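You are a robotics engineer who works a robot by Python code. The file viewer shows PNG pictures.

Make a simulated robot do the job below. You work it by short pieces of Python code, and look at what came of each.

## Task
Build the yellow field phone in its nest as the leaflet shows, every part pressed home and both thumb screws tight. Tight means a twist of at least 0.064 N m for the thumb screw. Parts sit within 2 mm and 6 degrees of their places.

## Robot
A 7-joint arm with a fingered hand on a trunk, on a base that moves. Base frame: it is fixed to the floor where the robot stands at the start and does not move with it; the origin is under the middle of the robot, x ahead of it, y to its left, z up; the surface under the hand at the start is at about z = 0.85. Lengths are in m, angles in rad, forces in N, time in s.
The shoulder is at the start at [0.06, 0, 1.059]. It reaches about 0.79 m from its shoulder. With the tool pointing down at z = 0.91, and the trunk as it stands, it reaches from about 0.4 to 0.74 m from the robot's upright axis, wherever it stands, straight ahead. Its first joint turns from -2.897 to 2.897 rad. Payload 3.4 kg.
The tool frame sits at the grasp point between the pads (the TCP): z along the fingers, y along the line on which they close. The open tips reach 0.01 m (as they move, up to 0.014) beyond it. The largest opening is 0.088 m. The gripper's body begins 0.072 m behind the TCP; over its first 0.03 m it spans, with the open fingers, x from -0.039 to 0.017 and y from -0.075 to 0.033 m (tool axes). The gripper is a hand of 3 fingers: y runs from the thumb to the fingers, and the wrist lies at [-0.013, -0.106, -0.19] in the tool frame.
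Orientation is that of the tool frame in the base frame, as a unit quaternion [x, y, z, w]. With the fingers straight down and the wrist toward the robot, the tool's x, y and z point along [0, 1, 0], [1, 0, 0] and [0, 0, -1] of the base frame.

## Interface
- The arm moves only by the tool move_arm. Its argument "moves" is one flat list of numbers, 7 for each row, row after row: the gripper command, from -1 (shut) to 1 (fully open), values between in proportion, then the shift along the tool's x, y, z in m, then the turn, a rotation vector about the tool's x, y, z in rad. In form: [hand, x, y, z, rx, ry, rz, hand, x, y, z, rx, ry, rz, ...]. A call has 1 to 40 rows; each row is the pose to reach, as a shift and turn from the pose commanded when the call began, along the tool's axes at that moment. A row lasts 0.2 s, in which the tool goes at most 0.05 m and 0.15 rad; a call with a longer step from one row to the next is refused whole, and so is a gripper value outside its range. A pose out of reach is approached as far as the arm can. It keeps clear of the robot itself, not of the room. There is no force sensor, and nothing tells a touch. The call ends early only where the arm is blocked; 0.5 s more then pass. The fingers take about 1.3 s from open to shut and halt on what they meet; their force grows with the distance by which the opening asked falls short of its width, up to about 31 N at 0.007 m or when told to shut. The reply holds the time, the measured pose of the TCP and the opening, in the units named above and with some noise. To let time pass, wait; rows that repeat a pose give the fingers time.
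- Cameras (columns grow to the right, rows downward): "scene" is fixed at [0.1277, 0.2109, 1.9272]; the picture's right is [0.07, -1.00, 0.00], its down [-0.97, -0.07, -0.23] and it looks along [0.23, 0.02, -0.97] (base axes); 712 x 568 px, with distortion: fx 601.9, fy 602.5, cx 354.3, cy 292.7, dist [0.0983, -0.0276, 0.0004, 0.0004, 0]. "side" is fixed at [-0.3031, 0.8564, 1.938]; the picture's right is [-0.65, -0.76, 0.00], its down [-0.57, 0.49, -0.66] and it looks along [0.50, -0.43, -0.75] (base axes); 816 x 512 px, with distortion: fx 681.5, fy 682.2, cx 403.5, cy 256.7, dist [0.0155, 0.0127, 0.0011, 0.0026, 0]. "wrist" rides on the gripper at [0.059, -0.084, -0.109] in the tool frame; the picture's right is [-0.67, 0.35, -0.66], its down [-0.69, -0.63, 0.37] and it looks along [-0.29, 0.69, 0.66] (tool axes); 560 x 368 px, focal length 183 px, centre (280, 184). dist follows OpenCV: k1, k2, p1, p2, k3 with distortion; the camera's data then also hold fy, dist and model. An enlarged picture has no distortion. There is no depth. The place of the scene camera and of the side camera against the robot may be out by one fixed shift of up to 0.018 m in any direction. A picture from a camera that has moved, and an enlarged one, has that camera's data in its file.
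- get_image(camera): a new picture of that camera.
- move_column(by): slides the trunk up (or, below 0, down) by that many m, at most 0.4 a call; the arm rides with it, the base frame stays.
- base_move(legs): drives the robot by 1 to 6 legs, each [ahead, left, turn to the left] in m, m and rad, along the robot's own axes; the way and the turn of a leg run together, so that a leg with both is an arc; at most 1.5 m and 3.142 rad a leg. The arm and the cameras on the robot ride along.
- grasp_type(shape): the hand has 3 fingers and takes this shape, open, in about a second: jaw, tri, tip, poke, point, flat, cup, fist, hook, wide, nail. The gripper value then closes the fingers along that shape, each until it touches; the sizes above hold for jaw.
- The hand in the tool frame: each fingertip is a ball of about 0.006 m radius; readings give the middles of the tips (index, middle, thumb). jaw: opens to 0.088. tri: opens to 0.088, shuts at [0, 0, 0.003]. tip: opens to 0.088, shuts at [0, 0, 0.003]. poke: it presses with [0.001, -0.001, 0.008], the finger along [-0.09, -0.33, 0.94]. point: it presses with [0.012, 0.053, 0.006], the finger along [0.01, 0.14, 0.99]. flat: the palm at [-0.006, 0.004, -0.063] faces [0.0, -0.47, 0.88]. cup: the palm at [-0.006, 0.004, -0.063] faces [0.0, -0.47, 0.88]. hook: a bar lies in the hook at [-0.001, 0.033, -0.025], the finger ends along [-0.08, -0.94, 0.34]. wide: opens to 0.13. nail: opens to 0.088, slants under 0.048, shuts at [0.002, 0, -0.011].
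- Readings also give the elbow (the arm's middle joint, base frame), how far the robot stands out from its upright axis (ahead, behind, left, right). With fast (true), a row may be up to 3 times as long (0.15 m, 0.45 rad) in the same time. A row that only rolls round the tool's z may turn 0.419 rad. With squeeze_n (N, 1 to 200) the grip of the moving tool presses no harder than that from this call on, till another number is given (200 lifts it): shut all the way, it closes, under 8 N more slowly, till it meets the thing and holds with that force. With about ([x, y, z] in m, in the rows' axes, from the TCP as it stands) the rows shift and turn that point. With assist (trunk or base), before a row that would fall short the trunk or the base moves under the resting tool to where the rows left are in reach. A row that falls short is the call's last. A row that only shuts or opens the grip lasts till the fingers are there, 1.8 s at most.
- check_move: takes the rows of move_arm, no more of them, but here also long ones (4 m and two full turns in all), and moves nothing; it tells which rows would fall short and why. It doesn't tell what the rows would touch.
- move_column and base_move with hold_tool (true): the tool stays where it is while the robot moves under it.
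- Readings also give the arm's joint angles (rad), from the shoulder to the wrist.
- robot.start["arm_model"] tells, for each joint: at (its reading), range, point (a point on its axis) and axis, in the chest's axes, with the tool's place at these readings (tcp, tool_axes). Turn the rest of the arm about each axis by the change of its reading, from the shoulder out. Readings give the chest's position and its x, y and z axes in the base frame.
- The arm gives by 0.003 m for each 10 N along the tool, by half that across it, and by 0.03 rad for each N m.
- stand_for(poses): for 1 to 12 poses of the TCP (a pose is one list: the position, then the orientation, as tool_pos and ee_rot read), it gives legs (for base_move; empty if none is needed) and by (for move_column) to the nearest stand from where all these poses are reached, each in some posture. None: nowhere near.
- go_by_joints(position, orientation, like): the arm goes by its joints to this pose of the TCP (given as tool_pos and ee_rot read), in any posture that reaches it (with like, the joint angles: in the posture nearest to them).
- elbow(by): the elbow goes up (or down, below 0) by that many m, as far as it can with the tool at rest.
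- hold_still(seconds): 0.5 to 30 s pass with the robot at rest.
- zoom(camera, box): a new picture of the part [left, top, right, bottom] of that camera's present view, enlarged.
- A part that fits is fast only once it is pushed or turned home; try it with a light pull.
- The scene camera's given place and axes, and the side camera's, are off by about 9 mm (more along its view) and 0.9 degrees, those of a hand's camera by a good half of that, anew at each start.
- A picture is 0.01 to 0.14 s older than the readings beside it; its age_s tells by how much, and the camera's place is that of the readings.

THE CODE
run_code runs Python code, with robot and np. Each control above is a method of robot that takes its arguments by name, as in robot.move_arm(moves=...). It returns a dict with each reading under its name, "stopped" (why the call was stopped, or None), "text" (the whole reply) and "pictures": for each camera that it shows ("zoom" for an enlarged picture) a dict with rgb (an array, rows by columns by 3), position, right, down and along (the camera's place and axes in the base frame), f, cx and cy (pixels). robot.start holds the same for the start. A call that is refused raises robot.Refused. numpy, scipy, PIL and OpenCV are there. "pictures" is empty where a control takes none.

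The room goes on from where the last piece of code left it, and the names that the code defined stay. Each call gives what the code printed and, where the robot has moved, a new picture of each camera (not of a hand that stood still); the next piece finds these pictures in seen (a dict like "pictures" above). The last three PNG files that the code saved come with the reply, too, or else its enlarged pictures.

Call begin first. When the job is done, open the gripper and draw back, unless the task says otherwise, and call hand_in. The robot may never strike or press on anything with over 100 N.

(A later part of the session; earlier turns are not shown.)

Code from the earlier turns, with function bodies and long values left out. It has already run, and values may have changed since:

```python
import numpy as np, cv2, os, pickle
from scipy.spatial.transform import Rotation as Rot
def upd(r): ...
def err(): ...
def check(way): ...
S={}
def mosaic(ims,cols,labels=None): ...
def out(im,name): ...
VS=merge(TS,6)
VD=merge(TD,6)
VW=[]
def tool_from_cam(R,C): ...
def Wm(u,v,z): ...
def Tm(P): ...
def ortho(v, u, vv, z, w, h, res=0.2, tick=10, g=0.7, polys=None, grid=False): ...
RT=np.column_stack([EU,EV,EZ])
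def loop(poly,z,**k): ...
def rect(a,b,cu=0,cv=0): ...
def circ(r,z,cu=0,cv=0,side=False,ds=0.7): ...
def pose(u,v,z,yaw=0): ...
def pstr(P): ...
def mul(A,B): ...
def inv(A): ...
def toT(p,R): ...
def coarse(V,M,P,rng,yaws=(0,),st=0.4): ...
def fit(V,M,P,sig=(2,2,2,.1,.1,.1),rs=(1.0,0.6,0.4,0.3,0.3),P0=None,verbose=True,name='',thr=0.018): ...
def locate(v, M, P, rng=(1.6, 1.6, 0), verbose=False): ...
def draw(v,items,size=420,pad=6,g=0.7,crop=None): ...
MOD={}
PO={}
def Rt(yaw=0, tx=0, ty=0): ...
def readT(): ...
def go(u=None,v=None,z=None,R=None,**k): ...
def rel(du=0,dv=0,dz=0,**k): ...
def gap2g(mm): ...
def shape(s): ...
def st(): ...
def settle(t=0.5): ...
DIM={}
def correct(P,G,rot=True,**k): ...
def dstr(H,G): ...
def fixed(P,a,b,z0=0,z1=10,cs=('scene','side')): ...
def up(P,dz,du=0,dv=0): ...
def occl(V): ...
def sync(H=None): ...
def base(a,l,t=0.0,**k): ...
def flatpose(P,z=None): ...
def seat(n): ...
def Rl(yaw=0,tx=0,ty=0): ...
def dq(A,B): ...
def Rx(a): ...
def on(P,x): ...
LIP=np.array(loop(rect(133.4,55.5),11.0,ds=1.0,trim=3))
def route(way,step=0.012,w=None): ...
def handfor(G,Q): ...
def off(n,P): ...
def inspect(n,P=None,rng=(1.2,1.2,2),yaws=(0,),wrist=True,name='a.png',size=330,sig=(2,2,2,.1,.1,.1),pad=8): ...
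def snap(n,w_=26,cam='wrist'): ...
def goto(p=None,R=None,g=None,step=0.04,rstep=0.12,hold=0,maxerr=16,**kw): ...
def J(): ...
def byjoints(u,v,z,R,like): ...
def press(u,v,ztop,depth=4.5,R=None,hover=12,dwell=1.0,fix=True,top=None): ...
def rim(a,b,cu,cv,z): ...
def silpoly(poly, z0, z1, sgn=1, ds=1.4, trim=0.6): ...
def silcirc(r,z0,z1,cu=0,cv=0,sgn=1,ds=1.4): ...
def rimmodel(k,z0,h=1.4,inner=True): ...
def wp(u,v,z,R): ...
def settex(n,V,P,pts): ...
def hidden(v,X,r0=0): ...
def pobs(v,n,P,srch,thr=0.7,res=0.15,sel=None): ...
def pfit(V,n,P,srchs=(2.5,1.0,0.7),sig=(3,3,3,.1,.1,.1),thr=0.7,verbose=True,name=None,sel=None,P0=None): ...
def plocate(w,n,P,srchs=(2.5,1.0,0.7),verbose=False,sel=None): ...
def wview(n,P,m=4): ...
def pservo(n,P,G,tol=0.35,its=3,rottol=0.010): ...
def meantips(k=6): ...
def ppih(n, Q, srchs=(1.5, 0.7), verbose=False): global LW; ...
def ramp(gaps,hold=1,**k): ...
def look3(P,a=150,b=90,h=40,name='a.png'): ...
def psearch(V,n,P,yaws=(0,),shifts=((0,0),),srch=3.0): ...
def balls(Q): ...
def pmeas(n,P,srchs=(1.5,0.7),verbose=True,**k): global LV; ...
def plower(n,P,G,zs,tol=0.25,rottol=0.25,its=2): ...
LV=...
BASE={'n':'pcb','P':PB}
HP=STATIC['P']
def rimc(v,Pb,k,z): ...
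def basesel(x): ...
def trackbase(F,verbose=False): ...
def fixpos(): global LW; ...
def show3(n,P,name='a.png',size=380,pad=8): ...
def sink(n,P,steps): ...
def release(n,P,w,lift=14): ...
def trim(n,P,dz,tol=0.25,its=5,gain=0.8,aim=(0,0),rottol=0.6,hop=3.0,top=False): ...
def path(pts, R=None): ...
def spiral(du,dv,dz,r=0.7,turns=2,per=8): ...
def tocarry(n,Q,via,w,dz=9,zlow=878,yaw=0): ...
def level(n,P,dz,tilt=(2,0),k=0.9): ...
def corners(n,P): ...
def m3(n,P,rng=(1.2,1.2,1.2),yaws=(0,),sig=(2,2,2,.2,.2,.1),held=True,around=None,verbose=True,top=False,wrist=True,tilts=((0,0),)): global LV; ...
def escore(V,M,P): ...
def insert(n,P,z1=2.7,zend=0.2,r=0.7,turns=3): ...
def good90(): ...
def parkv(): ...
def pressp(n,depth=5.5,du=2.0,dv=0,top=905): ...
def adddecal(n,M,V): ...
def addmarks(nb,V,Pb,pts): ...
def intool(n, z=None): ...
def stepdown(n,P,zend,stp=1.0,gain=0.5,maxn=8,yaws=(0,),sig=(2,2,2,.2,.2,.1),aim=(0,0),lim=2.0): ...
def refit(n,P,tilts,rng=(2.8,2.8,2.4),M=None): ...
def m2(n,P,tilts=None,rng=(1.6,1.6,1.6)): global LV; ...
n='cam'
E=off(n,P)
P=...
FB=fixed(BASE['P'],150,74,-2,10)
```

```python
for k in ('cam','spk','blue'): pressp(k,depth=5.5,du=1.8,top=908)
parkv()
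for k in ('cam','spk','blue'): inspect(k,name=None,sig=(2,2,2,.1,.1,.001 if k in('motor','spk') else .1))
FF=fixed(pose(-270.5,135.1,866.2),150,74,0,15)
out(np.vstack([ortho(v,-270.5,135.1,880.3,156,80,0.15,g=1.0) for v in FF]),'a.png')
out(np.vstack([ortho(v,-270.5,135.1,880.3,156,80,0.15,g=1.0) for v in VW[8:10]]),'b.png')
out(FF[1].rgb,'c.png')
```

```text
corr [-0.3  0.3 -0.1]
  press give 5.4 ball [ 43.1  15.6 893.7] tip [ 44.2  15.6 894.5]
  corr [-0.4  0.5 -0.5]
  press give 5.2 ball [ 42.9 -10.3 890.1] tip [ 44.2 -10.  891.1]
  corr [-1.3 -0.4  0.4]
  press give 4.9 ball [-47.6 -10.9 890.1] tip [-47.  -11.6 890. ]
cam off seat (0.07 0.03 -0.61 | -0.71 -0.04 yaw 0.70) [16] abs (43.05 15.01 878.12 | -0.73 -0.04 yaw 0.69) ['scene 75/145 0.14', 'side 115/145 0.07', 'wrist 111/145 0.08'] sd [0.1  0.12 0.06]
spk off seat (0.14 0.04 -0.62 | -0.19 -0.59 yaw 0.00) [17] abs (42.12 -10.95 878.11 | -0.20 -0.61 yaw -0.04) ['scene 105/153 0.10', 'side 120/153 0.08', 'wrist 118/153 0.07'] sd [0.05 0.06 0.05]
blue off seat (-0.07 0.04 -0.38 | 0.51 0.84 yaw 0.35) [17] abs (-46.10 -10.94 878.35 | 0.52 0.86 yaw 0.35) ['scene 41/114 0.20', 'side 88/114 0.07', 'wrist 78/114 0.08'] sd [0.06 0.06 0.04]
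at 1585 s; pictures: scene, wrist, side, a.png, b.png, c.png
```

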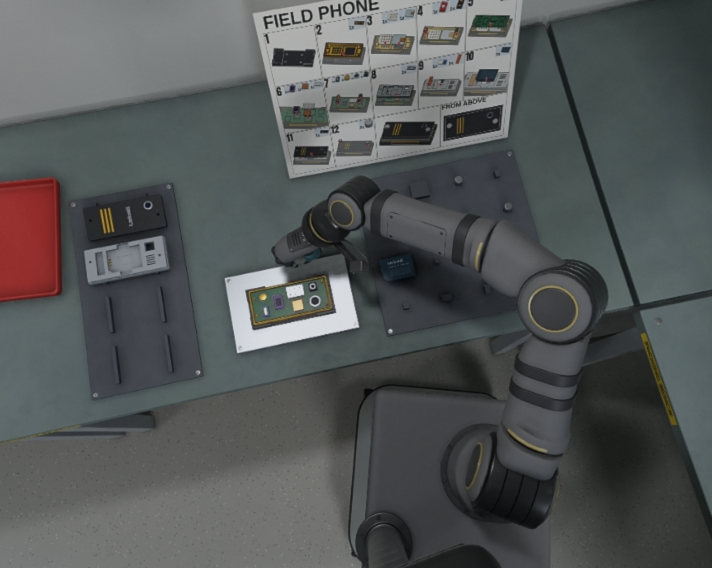

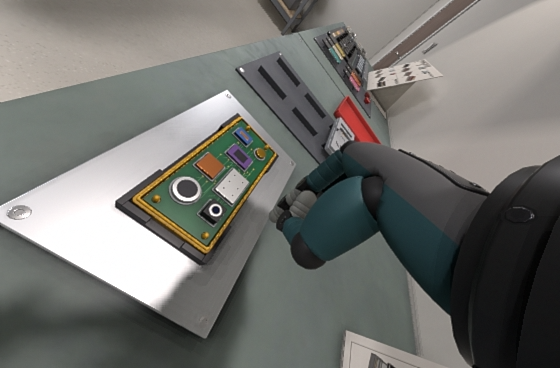

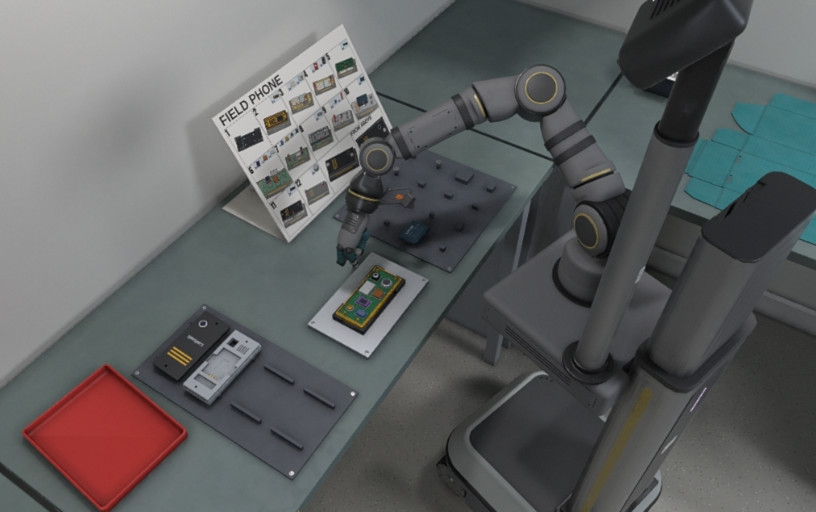

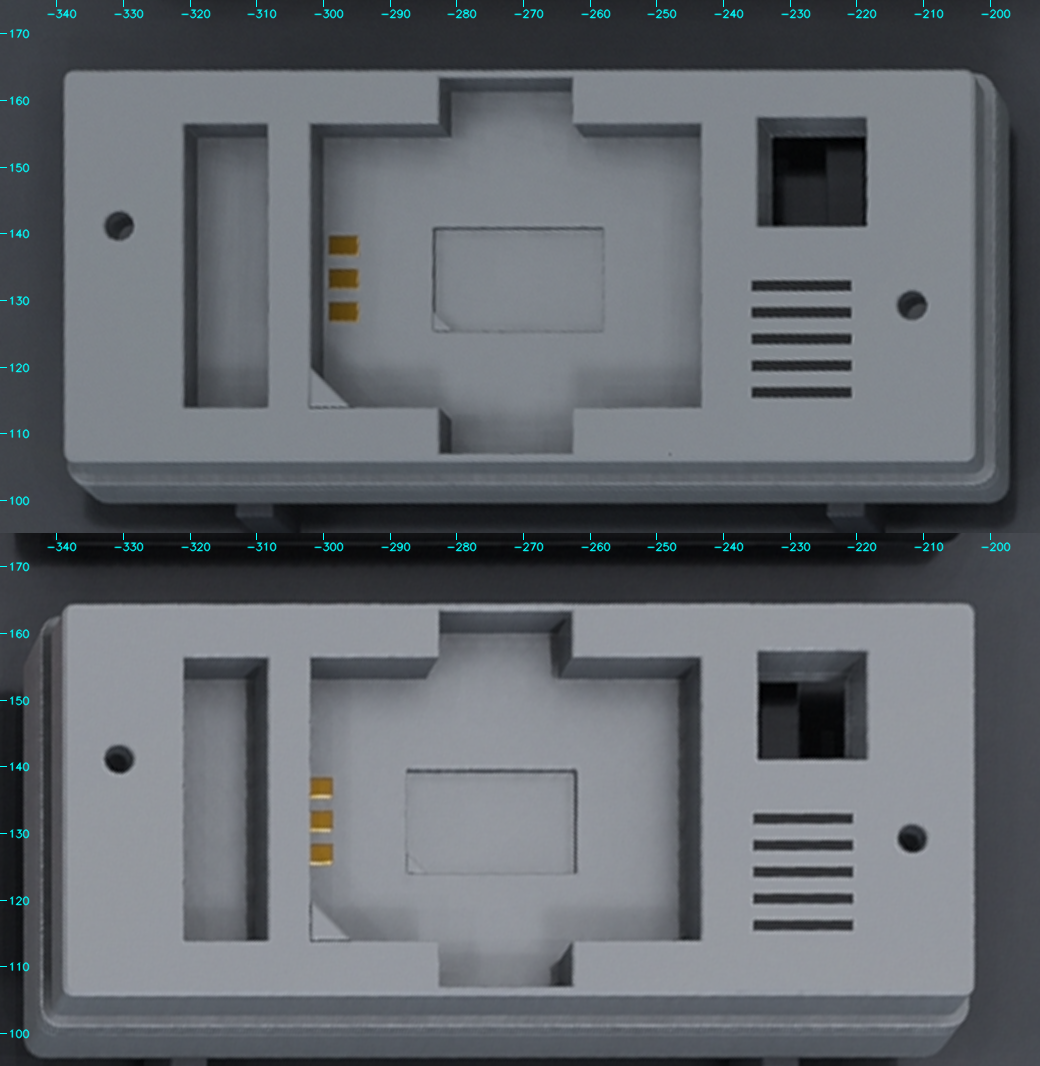

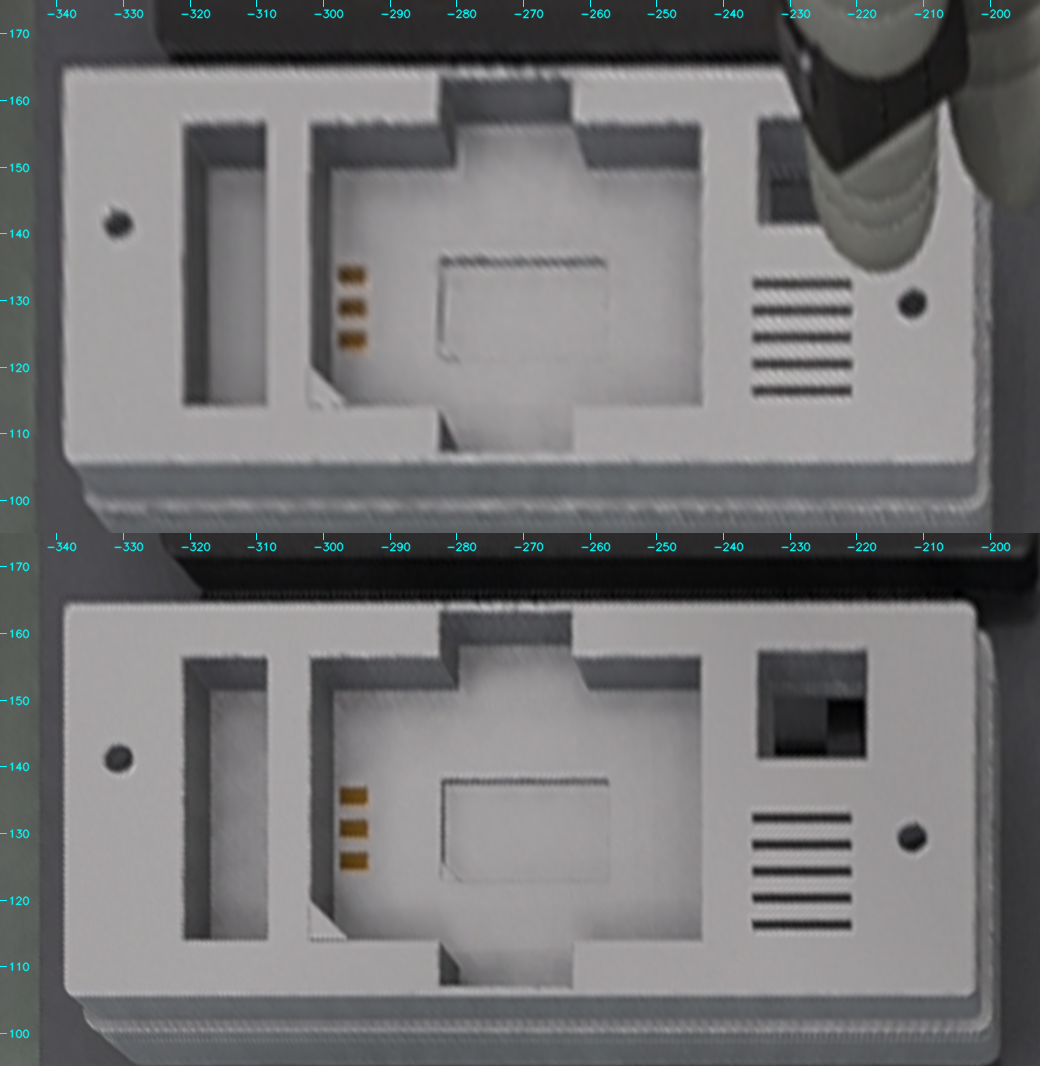

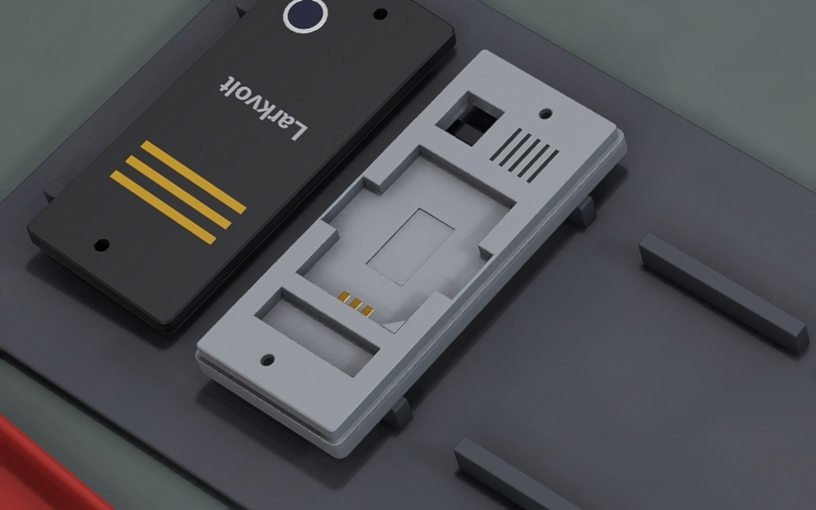

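```python
PO['frame']=pose(-270.55,135.1,866.2); ZF=14.1; DIM['frame']=np.array([140,62,14.1]); P0=PO['frame']
def L_(u,v): return (u-P0[1][0],v-P0[1][1])
def rr(u0,u1,v0,v1): return [L_(u0,v0),L_(u1,v0),L_(u1,v1),L_(u0,v1)]
grp={'outline':loop(rect(136.5,58.7),ZF,ds=1.5,trim=2),
 'ant':loop(rr(-320.9,-308.2,113.9,156.4),ZF,ds=1.2),
 'bat':loop([L_(*p) for p in [(-296,113.9),(-282.6,113.9),(-282.6,106.9),(-262.5,106.9),(-262.5,113.9),(-243.2,113.9),(-243.2,156.4),(-262.5,156.4),(-262.5,163.3),(-282.6,163.3),(-282.6,156.4),(-301.9,156.4),(-301.9,119.8)]],ZF,ds=1.2),
 'win':loop(rr(-234.8,-218.3,141.0,157.3),ZF,ds=1.0),
 'grille':sum([loop(rr(-235.6,-220.6,y-0.75,y+0.75),ZF,ds=1.5,trim=0.3) for y in (116.15,120.15,124.15,128.15,132.15)],[]),
 'h1':circ(2.1,ZF,*L_(-330.6,141.15)),'h2':circ(2.1,ZF,*L_(-211.6,129.15)),
 'gold':sum([loop(rr(-300.9,-296.4,y-1.4,y+1.4),9.5,ds=0.8,trim=0.3) for y in (130.1,135.1,140.1)],[]),
 'sim':loop([L_(*p) for p in [(-282.6,127.3),(-259.7,127.3),(-259.7,143),(-285.4,143),(-285.4,130)]],9.1,ds=1.0)}
V=FF+[VW[7],VW[9]]
for k,M in grp.items():
    Q=fit(V,np.array(M),P0,sig=(1,1,1,.0005,.0005,.001),verbose=False); print(k,(Q[1]-P0[1]).round(2))
MOD['frame']=np.array(sum(grp.values(),[])); fit(V,MOD['frame'],P0,name='all'); fit(FF,MOD['frame'],P0,name='fixed')
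pts=[(*L_(u_,y),ZF,5.0) for u_ in (-235.6,-220.6) for y in (116.15,124.15,132.15)]+[(*L_(-330.6,141.15),ZF-0.1,7),(*L_(-211.6,129.15),ZF-0.1,7)]+[(*L_(-297.2,y),9.5,4) for y in (130.1,135.1,140.1)]+[(*L_(*p),8.9,6) for p in [(-259.7,143),(-285.4,143),(-284,128.6),(-259.7,127.3)]]
settex('frame',FF+[VW[9]],P0,pts); pfit([VS,VD,VW[7],VW[8]],'frame',P0)
F=fixed(HP,150,72,0,12); Ph=fit(F,np.array(LIP),HP,sig=(1,1,.02,.0003,.0003,.01),name='housing'); print(np.array(LIP)[:,:3].min(0),np.array(LIP)[:,:3].max(0), np.unique(MOD['shell'][:,2].round(1)))
trackbase(F,verbose=True)
out(mosaic([draw(v,[(MOD['frame'],P0)],size=600,pad=3,g=1) for v in FF],2),'a.png')
```

```text
outline [-0.06  0.    0.03]
ant [-0.07  0.03 -0.08]
bat [-0.06  0.09 -0.13]
win [-0.11  0.08  0.05]
grille [-0.09 -0.05  0.27]
h1 [ 0.01 -0.03  0.03]
h2 [-0.04  0.07  0.05]
gold [-0.19  0.18 -0.8 ]
sim [-0.08  0.01  0.11]
all (-270.61 135.18 866.17 | 0.19 -0.03 yaw 0.06) ['scene 699/811 0.06', 'side 684/811 0.06', 'wrist 309/811 0.20', 'wrist 526/811 0.10'] sd [0.01 0.02 0.03]
fixed (-270.60 135.19 866.09 | 0.11 -0.09 yaw 0.03) ['scene 704/811 0.06', 'side 697/811 0.06'] sd [0.02 0.03 0.04]
frame (-270.50 134.96 866.27 | -0.23 -0.07 yaw -0.02) ['scene 15/15 0.10', 'side 15/15 0.05', 'wrist 9/14 0.12', 'wrist 13/14 0.07'] sd [0.02 0.04 0.03] [0.17 0.05 0.03]
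housing (-0.55 0.80 869.51 | 0.02 -0.01 yaw 0.03) ['scene 115/352 0.19', 'side 165/352 0.16'] sd [0.04 0.03 0.02]
[-66.7  -27.75  11.  ] [66.7  27.75 11.  ] [ 3.7  5.6  6.2 11. ]
pcb (-0.90 0.94 876.78 | -0.00 0.00 yaw -0.02) ['scene 20/20 0.03', 'side 19/20 0.09'] sd [0.02 0.02 0.01] [0.01 0.01 0.04]
at 1585 s; pictures: a.png
```

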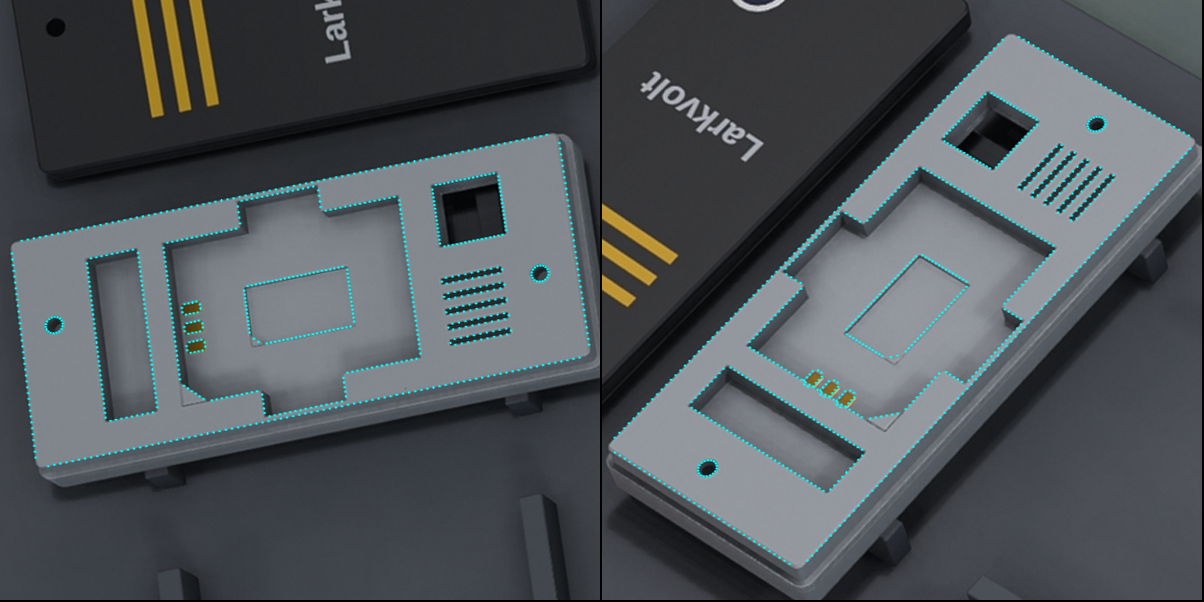

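```python
PO['frame']=pose(-270.60,135.17,866.2,0.03); grp['gold']=sum([loop(rr(-301.0,-296.5,y-1.4,y+1.4),9.1,ds=0.8,trim=0.3) for y in (130.1,135.1,140.1)],[])
MOD['frame']=np.array(sum(grp.values(),[]))
HP=flatpose(fit(F,MOD['shell'],Ph,sig=(1,1,.02,.0003,.0003,.01),name='shell'),869.5)
LIPO=np.array(loop(rect(136.6,58.7),11,trim=3)); fit(F,LIPO,Ph,sig=(1,1,.02,.0003,.0003,.01),name='lip outer'); fit(F[:1],np.vstack([LIPO,LIP]),Ph,sig=(1,1,.02,.0003,.0003,.01),name='scene lip')
FH=F; out(mosaic([draw(v,[(MOD['shell'][::2],HP)],size=620,pad=3,g=0.7) for v in F],2),'a.png')
route([((40,30,980),Rt(90)),((130,0,980),Rt(45)),((130,0,980),Rt(0))],step=0.035); shape('tri')
x,y,h=S['r']['robot x, y, heading']; base(-0.03-x,0.235-y,-h)
byjoints(-200,40,1000,Rt(0),(-0.9,0.2,0,1.9,-0.7,0.6,1.1))
upd(robot.move_column(by=-0.07,hold_tool=True)); settle(); sync(); st(); J(); print(S['r']['chest position'])
R=Rt(0,-0.5); goto(R=R)
print(check([(Wm(-270,135,930),R),(Wm(-270,135,875),R),(Wm(-270,135,920),R),(Wm(0,0,920),R),(Wm(0,0,883),R)]).split('\n')[0])
```

```text
shell (-0.64 0.94 869.53 | 0.03 -0.01 yaw 0.05) ['scene 201/1006 0.19', 'side 193/1006 0.18'] sd [0.03 0.02 0.02]
lip outer (-0.53 1.08 869.51 | 0.03 -0.02 yaw 0.08) ['scene 298/522 0.11', 'side 257/522 0.14'] sd [0.03 0.02 0.02]
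scene lip (-0.58 1.02 869.51 | 0.01 -0.01 yaw 0.07) ['scene 391/874 0.16'] sd [0.03 0.02 0.02]
base [-0.0264, 0.242, -0.006]
joints [-0.878, 0.066, 0.023, 2.004, -0.642, 0.621, 1.054]
t 1601.3 cmd [-200.   40. 1000.] read-cmd [-0.2  0.4  0.1] gap 81.9 tips [[8.0, 49.2, 2.3], [-8.1, 50.6, 3.6], [-0.2, -49.6, 1.0]]
t 1603.4 cmd [-200.13   38.89 1000.3 ] read-cmd [0. 0. 0.] gap 81.9 tips [[8.0, 49.2, 2.3], [-8.1, 50.6, 3.6], [-0.2, -49.6, 1.0]]
joints [-0.841, -0.007, 0.061, 1.862, -0.504, 0.803, 0.874]
[-0.03, 0.2447, 0.984]
every row is in reach
at 1604 s; pictures: scene, wrist, side, a.png
```

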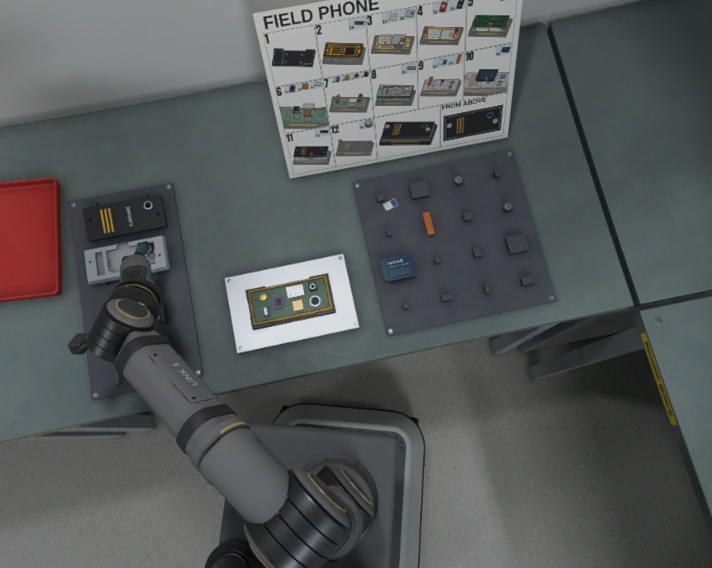

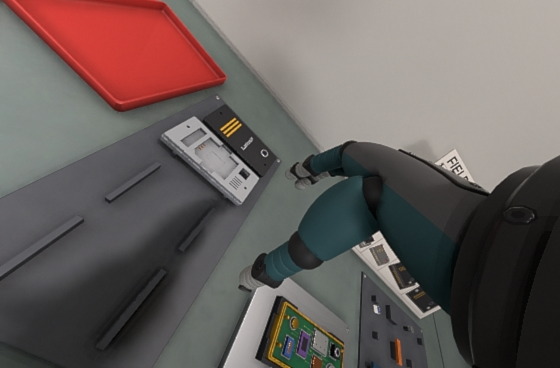

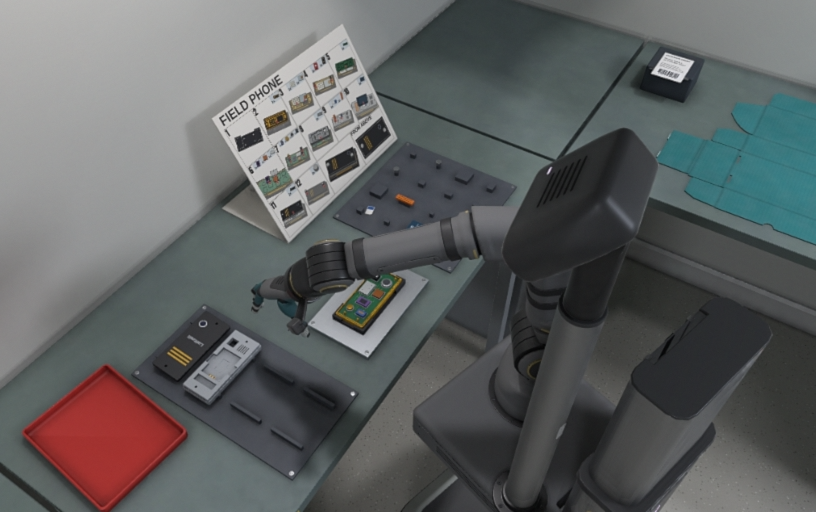

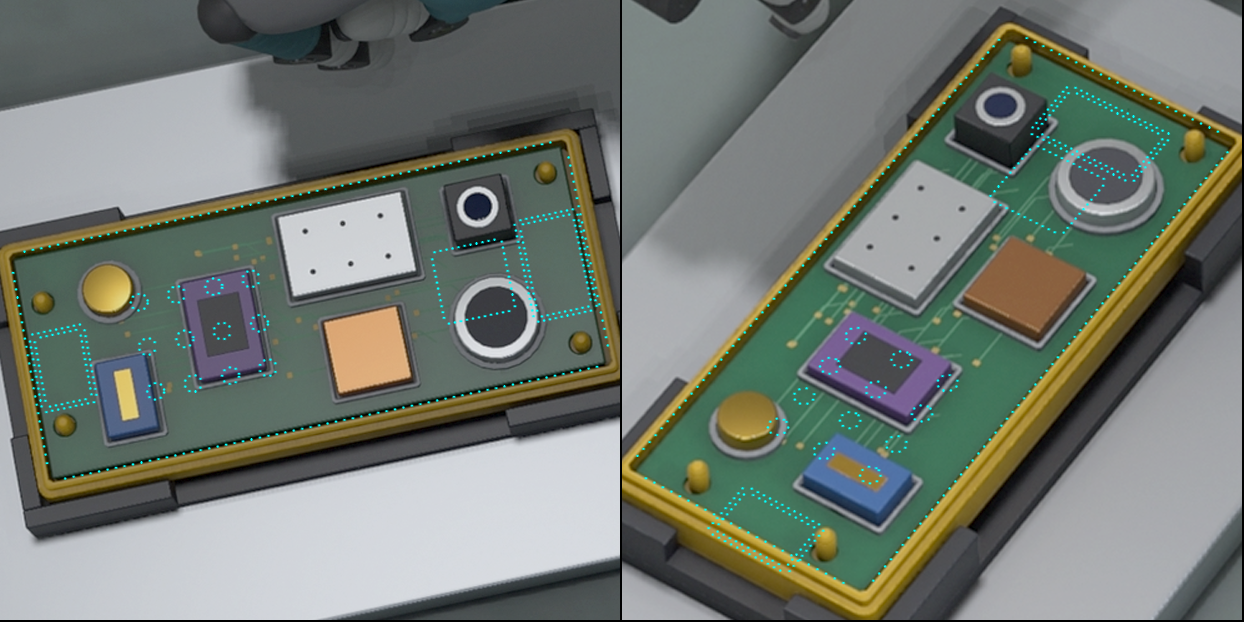

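```python
n='frame'; HP=pose(-0.55,1.0,869.5,0.05)
def eservo(n,P,G,tol=0.5,its=2,rottol=0.012):
    for i in range(its+1):
        w=wview(n,P); H=locate(w,MOD[n],P,rng=(2,2,2)); w.H=H; e=H[1]-G[1]; ro=np.linalg.norm(Rot.from_matrix(H[0]@G[0].T).as_rotvec())
        if (abs(e)<tol).all() and ro<rottol or i==its: break
        if np.linalg.norm(e)>5: raise RuntimeError('far off %s'%e)
        correct(H,(G[0],H[1]-e*np.where(abs(e)>1,1,0.7)*(abs(e)>np.array(tol)*0.7)),rot=ro>=rottol)
    print('servo',i,dstr(H,G)); return w
def epih(n,Q,rng=(0.8,0.8,0.8),verbose=False):
    global LW
    w=wview(n,mul(readT(),Q)); H=toT(*tool_from_cam(*w.pose())); P=mul(H,Q); P=fit([w],MOD[n],coarse([w],MOD[n],P,rng),sig=(2,2,2,.05,.05,.05),verbose=verbose,name='wrist'); LW=w; return mul(inv(H),P)
P=PO[n]; Rr=P[0]@Rl(0,-0.5); c=on(P,(0,0,5.8))-Rr@np.array([0,0,3.3])
go(c[0],c[1],915,RT@Rr,g=gap2g(70),step=0.025); go(z=c[2]+20,step=0.008); settle(); J()
eservo(n,P,(Rr,c+[0,0,20]),tol=0.9,its=1); rel(dz=-19.5,step=0.004); settle(); w=eservo(n,P,(Rr,c),tol=np.array([1.2,0.8,0.6])); Q0=mul(inv(w.H),P); st()
goto(g=gap2g(54),hold=3,squeeze_n=13); settle(); st(); Q1=epih(n,Q0,rng=(2,2,1.2),verbose=True); print(dq(Q0,Q1),balls(Q1))
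if abs(Q1[1]-Q0[1]).max()<2.5:
    rel(dz=4,step=0.001); settle(2); st(); Q2=epih(n,Q1,rng=(1.6,1.6,3.2),verbose=True); print(dq(Q1,Q2),balls(Q2))
out(draw(LW,[(MOD[n][::2],mul(toT(*tool_from_cam(*LW.pose())),Q2))],size=560,pad=3),'a.png')
```

```text
joints [-0.883, 0.539, 0.031, 1.491, -0.639, 0.644, 1.038]
servo 0 d=[-0.2   0.72 -0.66] rot(mrad)=[0.3 7.1 3.2]
servo 1 d=[-0.16  0.2   0.2 ] rot(mrad)=[0.8 7.3 3.2]
t 1612.9 cmd [-270.6   135.14  874.65] read-cmd [-0.3  0.8 -0.6] gap 71.4 tips [[6.9, 40.5, 4.4], [-8.7, 41.7, 3.2], [0.3, -41.9, 2.7]]
t 1615.0 cmd [-270.6   135.14  874.65] read-cmd [-0.3  0.8 -0.6] gap 57.9 tips [[7.4, 35.0, 2.6], [-6.6, 35.0, 2.7], [1.3, -34.1, 3.2]]
wrist (-271.19 135.29 866.78 | 0.40 -0.05 yaw -0.46) ['wrist 377/811 0.08'] sd [0.04 0.1  0.1 ]
shift [ 0.26  0.7  -0.06] turn [-0.4 -0.   0.4] [[-7.27, 32.47, 5.89], [6.73, 32.61, 5.78], [0.43, -33.46, 5.63]]
t 1618.2 cmd [-270.6   135.14  878.65] read-cmd [-0.8  1.8  0.3] gap 56.1 tips [[7.6, 35.0, 2.8], [-6.6, 35.0, 2.7], [-0.1, -34.7, 2.4]]
wrist (-270.23 135.27 871.04 | 0.08 0.80 yaw 0.15) ['wrist 383/811 0.07'] sd [0.04 0.1  0.1 ]
shift [-0.14 -0.15 -0.07] turn [ 0.2  0.9 -0.6] [[-7.16, 32.66, 5.85], [6.84, 32.66, 5.95], [-0.14, -33.33, 5.42]]
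at 1618 s; pictures: scene, wrist, side, a.png
```

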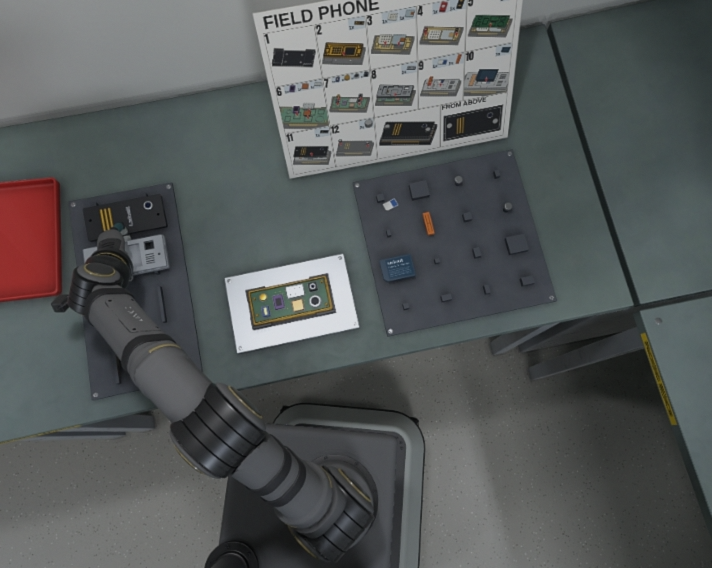

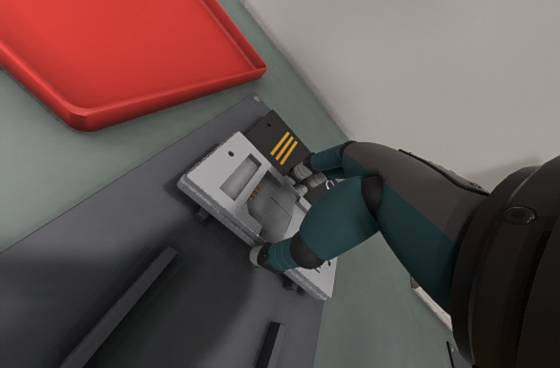

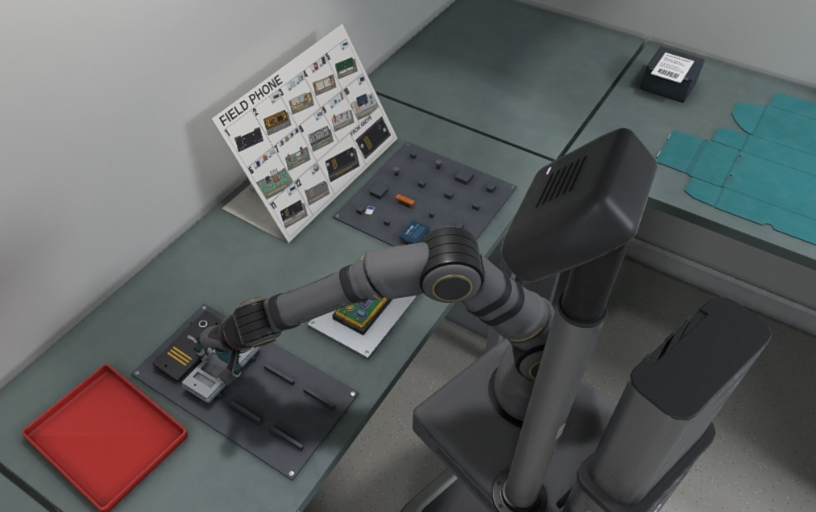

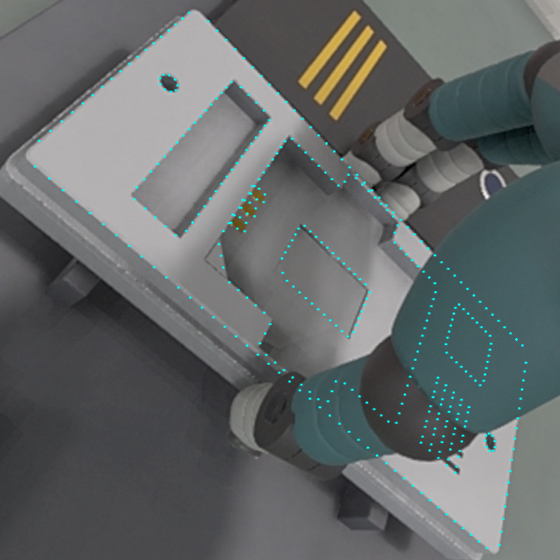

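```python
for j in range(3): rel(14,0,2,step=0.01); rel(-14,0,-2,step=0.01)
settle(1); Q3=epih(n,Q2); print(dq(Q2,Q3),balls(Q3)); st()
if abs(Q3[1]-Q2[1]).max()<0.5 and np.degrees(np.linalg.norm(Rot.from_matrix(Q3[0]@Q2[0].T).as_rotvec()))<1.5:
    G=flatpose(HP,893.0); p_,R=handfor(G,Q3); c=Tm(S['cp'])
    route([((c[0],c[1],p_[2]),R),((-180,70,p_[2]),R),((-90,25,p_[2]),R),(p_,R)],step=0.012,w=53); st(); J()
    QF=epih(n,Q3); print(dq(Q3,QF))
    def emeas(n,P,rng=(1.2,1.2,1.2),verbose=True):
        global LV
        a,b,h=DIM[n]; LV=occl(fixed(P,a+10,b+10,-8,h)); return fit(LV,MOD[n],coarse(LV,MOD[n],P,rng),sig=(2,2,2,.03,.03,.03),name=n,verbose=verbose)
    P=emeas(n,mul(readT(),QF)); print('by readings',pstr(mul(readT(),QF)))
    out(mosaic([draw(v,[(MOD[n][::2],P)],size=620,pad=10) for v in LV],2),'a.png')
```

```text
shift [-0.18  0.02  0.1 ] turn [ 0.2 -0.  -0.2] [[-7.22, 32.65, 6.05], [6.78, 32.61, 6.15], [-0.44, -33.37, 5.41]]
t 1625.0 cmd [-270.6   135.14  878.65] read-cmd [-0.1  0.3  1.3] gap 56.9 tips [[8.2, 35.2, 4.0], [-7.5, 35.1, 3.9], [0.5, -35.8, 2.6]]
t 1634.0 cmd [ -0.9    0.6  902.26] read-cmd [ 1.7  1.3 -1.6] gap 58.5 tips [[8.6, 35.7, 4.1], [-6.9, 34.7, 3.5], [-0.5, -35.0, 3.1]]
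joints [-0.74, -0.272, -0.435, 2.447, -0.353, 0.302, 0.283]
shift [ 0.12 -0.42  0.19] turn [ 0.1 -1.3  0.6]
frame (0.04 2.06 891.81 | -0.08 -1.01 yaw -0.20) ['scene 308/811 0.12', 'side 327/811 0.10'] sd [0.03 0.04 0.07]
by readings (0.96 1.84 891.24 | -0.15 -1.06 yaw -0.22)
at 1634 s; pictures: scene, wrist, side, a.png
```

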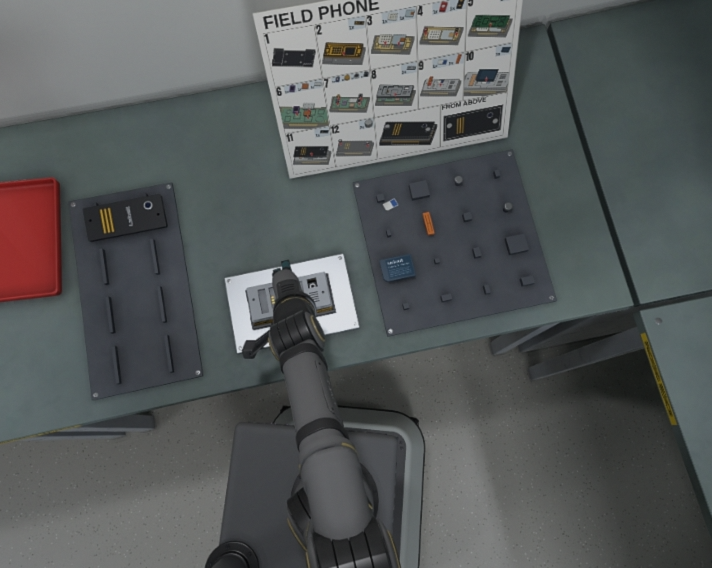

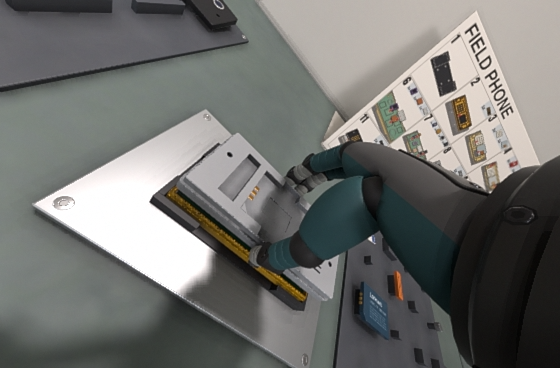

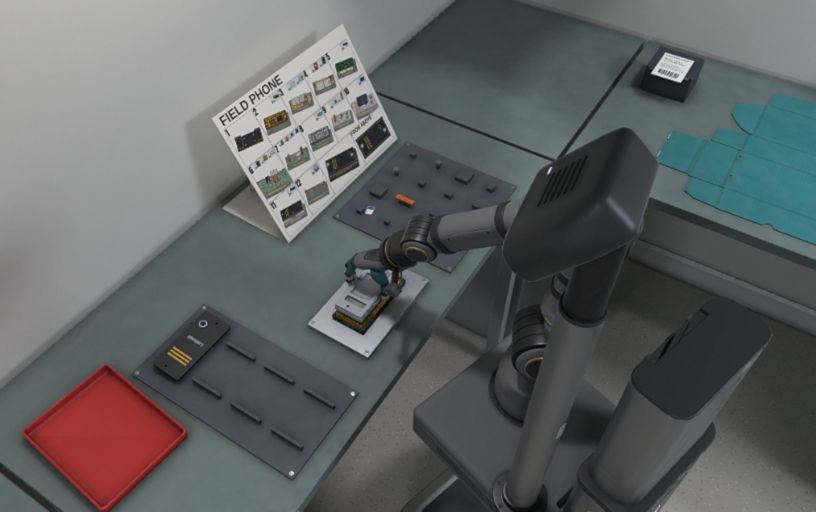

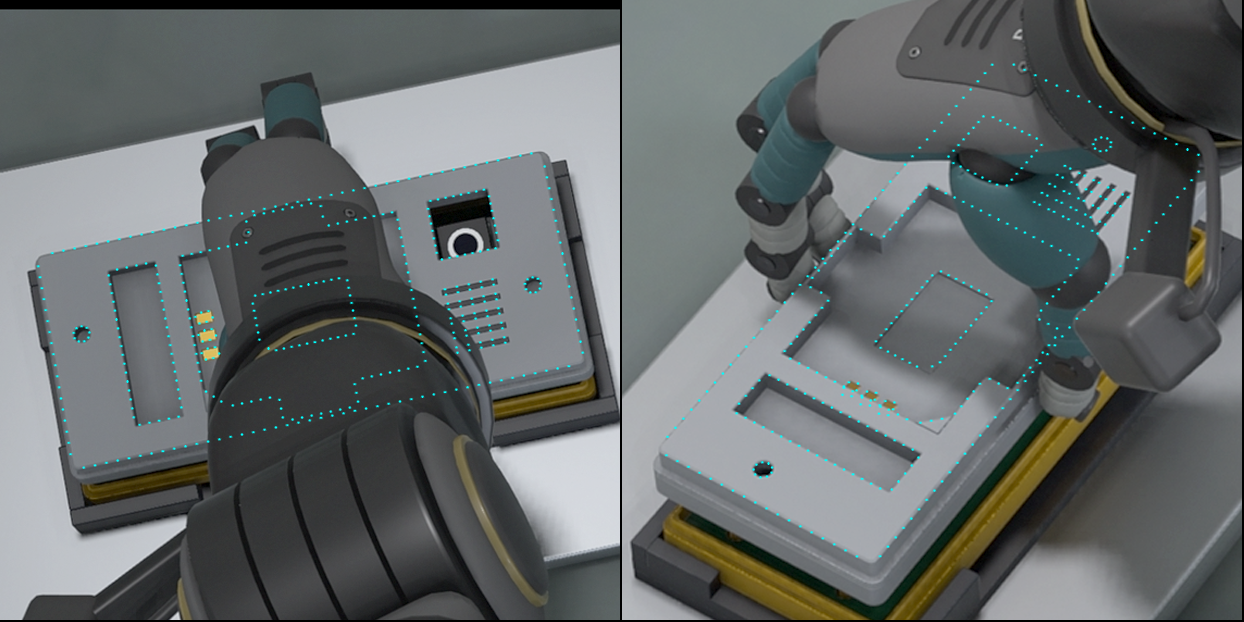

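```python
def elower(n,P,G,zs,tol=0.25,rottol=0.25,gain=0.6):
    for z in zs:
        e=G[1]-P[1]; d=np.where(abs(e[:2])>tol,e[:2]*np.where(abs(e[:2])>1,0.85,gain),0); dz=z-P[1][2]
        rv=Rot.from_matrix(G[0]@P[0].T).as_rotvec(); rv=rv*(abs(np.degrees(rv))>np.array([3,1.6,1])*rottol)*0.7
        P0=(Rot.from_rotvec(rv).as_matrix()@P[0],P[1]+[d[0],d[1],dz]); correct(P,P0,step=0.0008)
        P=emeas(n,P0); print('   read-cmd',(Tm(S['p'])-Tm(S['cp'])).round(1))
        if P[1][2]>P0[1][2]+1.3: print('hung up'); return P
    return P
G=flatpose(HP,877)
P=elower(n,P,G,[888,885.5,883.5,882.2,881.3])
out(mosaic([draw(v,[(MOD[n][::4],P)],size=620,pad=10) for v in LV],2),'a.png')
```

```text
frame (-0.59 1.09 889.10 | 0.19 -0.18 yaw -0.23) ['scene 311/811 0.13', 'side 323/811 0.11'] sd [0.03 0.04 0.07]
   read-cmd [ 0.6  1.1 -1.6]
frame (-1.27 2.18 883.81 | 0.23 -0.17 yaw -0.21) ['scene 312/811 0.12', 'side 336/811 0.11'] sd [0.03 0.04 0.07]
   read-cmd [-0.9  2.  -1.6]
frame (-0.93 1.56 883.45 | 0.24 -0.17 yaw -0.21) ['scene 294/811 0.13', 'side 335/811 0.11'] sd [0.03 0.04 0.07]
   read-cmd [-1.   2.3 -1.5]
frame (-0.30 1.39 881.90 | -0.00 0.02 yaw 0.69) ['scene 275/811 0.14', 'side 319/811 0.10'] sd [0.03 0.04 0.07]
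   read-cmd [-0.4  2.8 -2.9]
frame (-0.97 1.03 881.49 | -0.01 0.07 yaw 0.22) ['scene 288/811 0.14', 'side 341/811 0.10'] sd [0.03 0.04 0.07]
   read-cmd [-1.7  4.3 -3.2]
at 1642 s; pictures: scene, wrist, side, a.png
```

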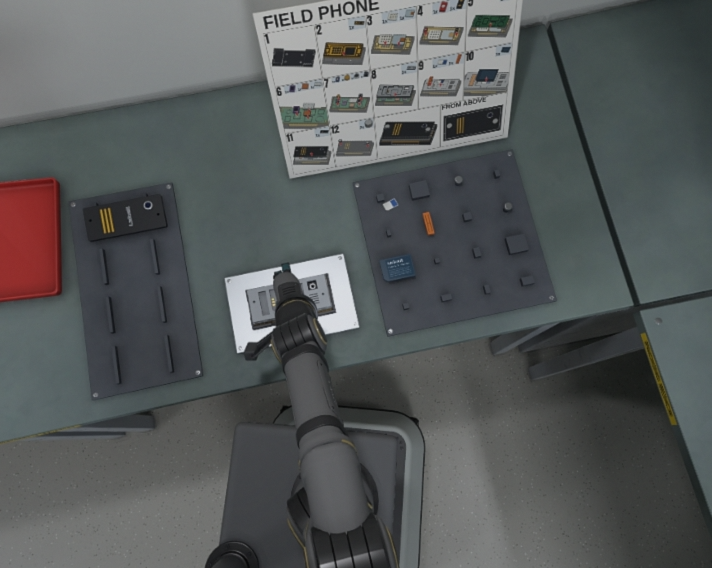

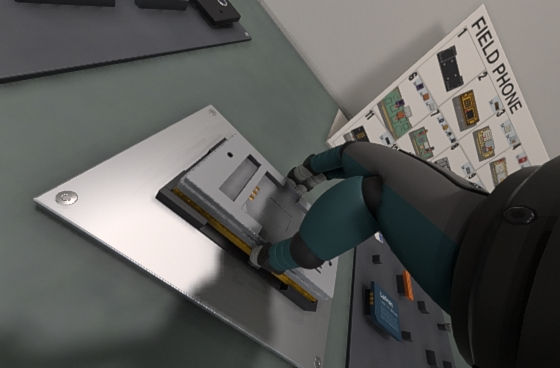

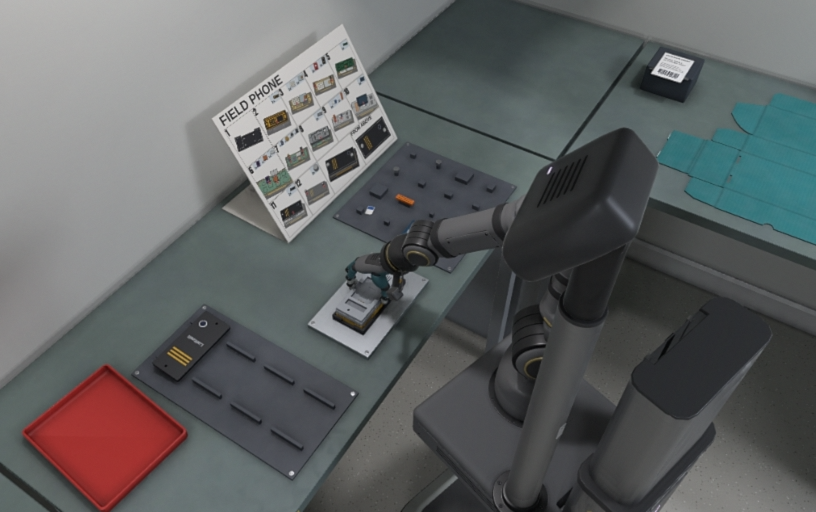

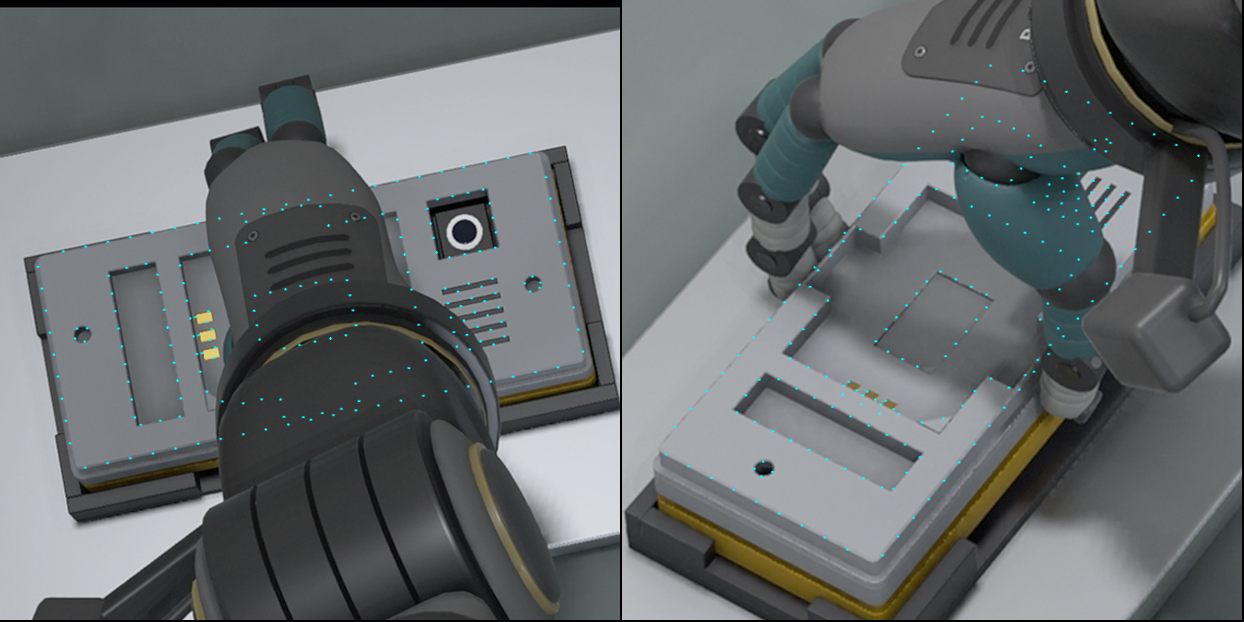

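```python
print(S['r']['text']); print(err()); print(check([(S['cp']+[0,0,-0.006],S['cR'])]))
```

```text
time_s: 1642.1
tool_pos: [0.3623, 0.3512, 0.8895]
ee_rot: [0.596, 0.803, 0.01, -0.001]
finger_gap: 0.0572
shape: tri
fingertips: [[0.0053, 0.0352, 0.0044], [-0.007, 0.035, 0.0038], [-0.0005, -0.035, 0.0031]]
joint angles: [-0.747, -0.255, -0.454, 2.473, -0.333, 0.25, 0.269]
elbow: [0.0178, 0.2091, 1.2439]
trunk travel left (down, up): [-0.458, 0.132]
robot x, y, heading: [-0.0264, 0.2417, -0.006]
stands out: [0.45, 0.279, 0.277, 0.277]
chest position: [-0.03, 0.2444, 0.984]
chest axes: [[1.0, -0.0046, 0.0006], [0.0046, 1.0, -0.0006], [-0.0006, 0.0006, 1.0]]
(array([ 3.6375,  2.8903, -3.202 ]), array([ 8.9591, -2.0208,  4.8051]))
every row is in reach
fingertips at the last pose, as now bent (base frame): [[0.393, 0.366, 0.882], [0.396, 0.353, 0.881], [0.327, 0.339, 0.882]]
at 1642 s; pictures: scene, wrist, side
```

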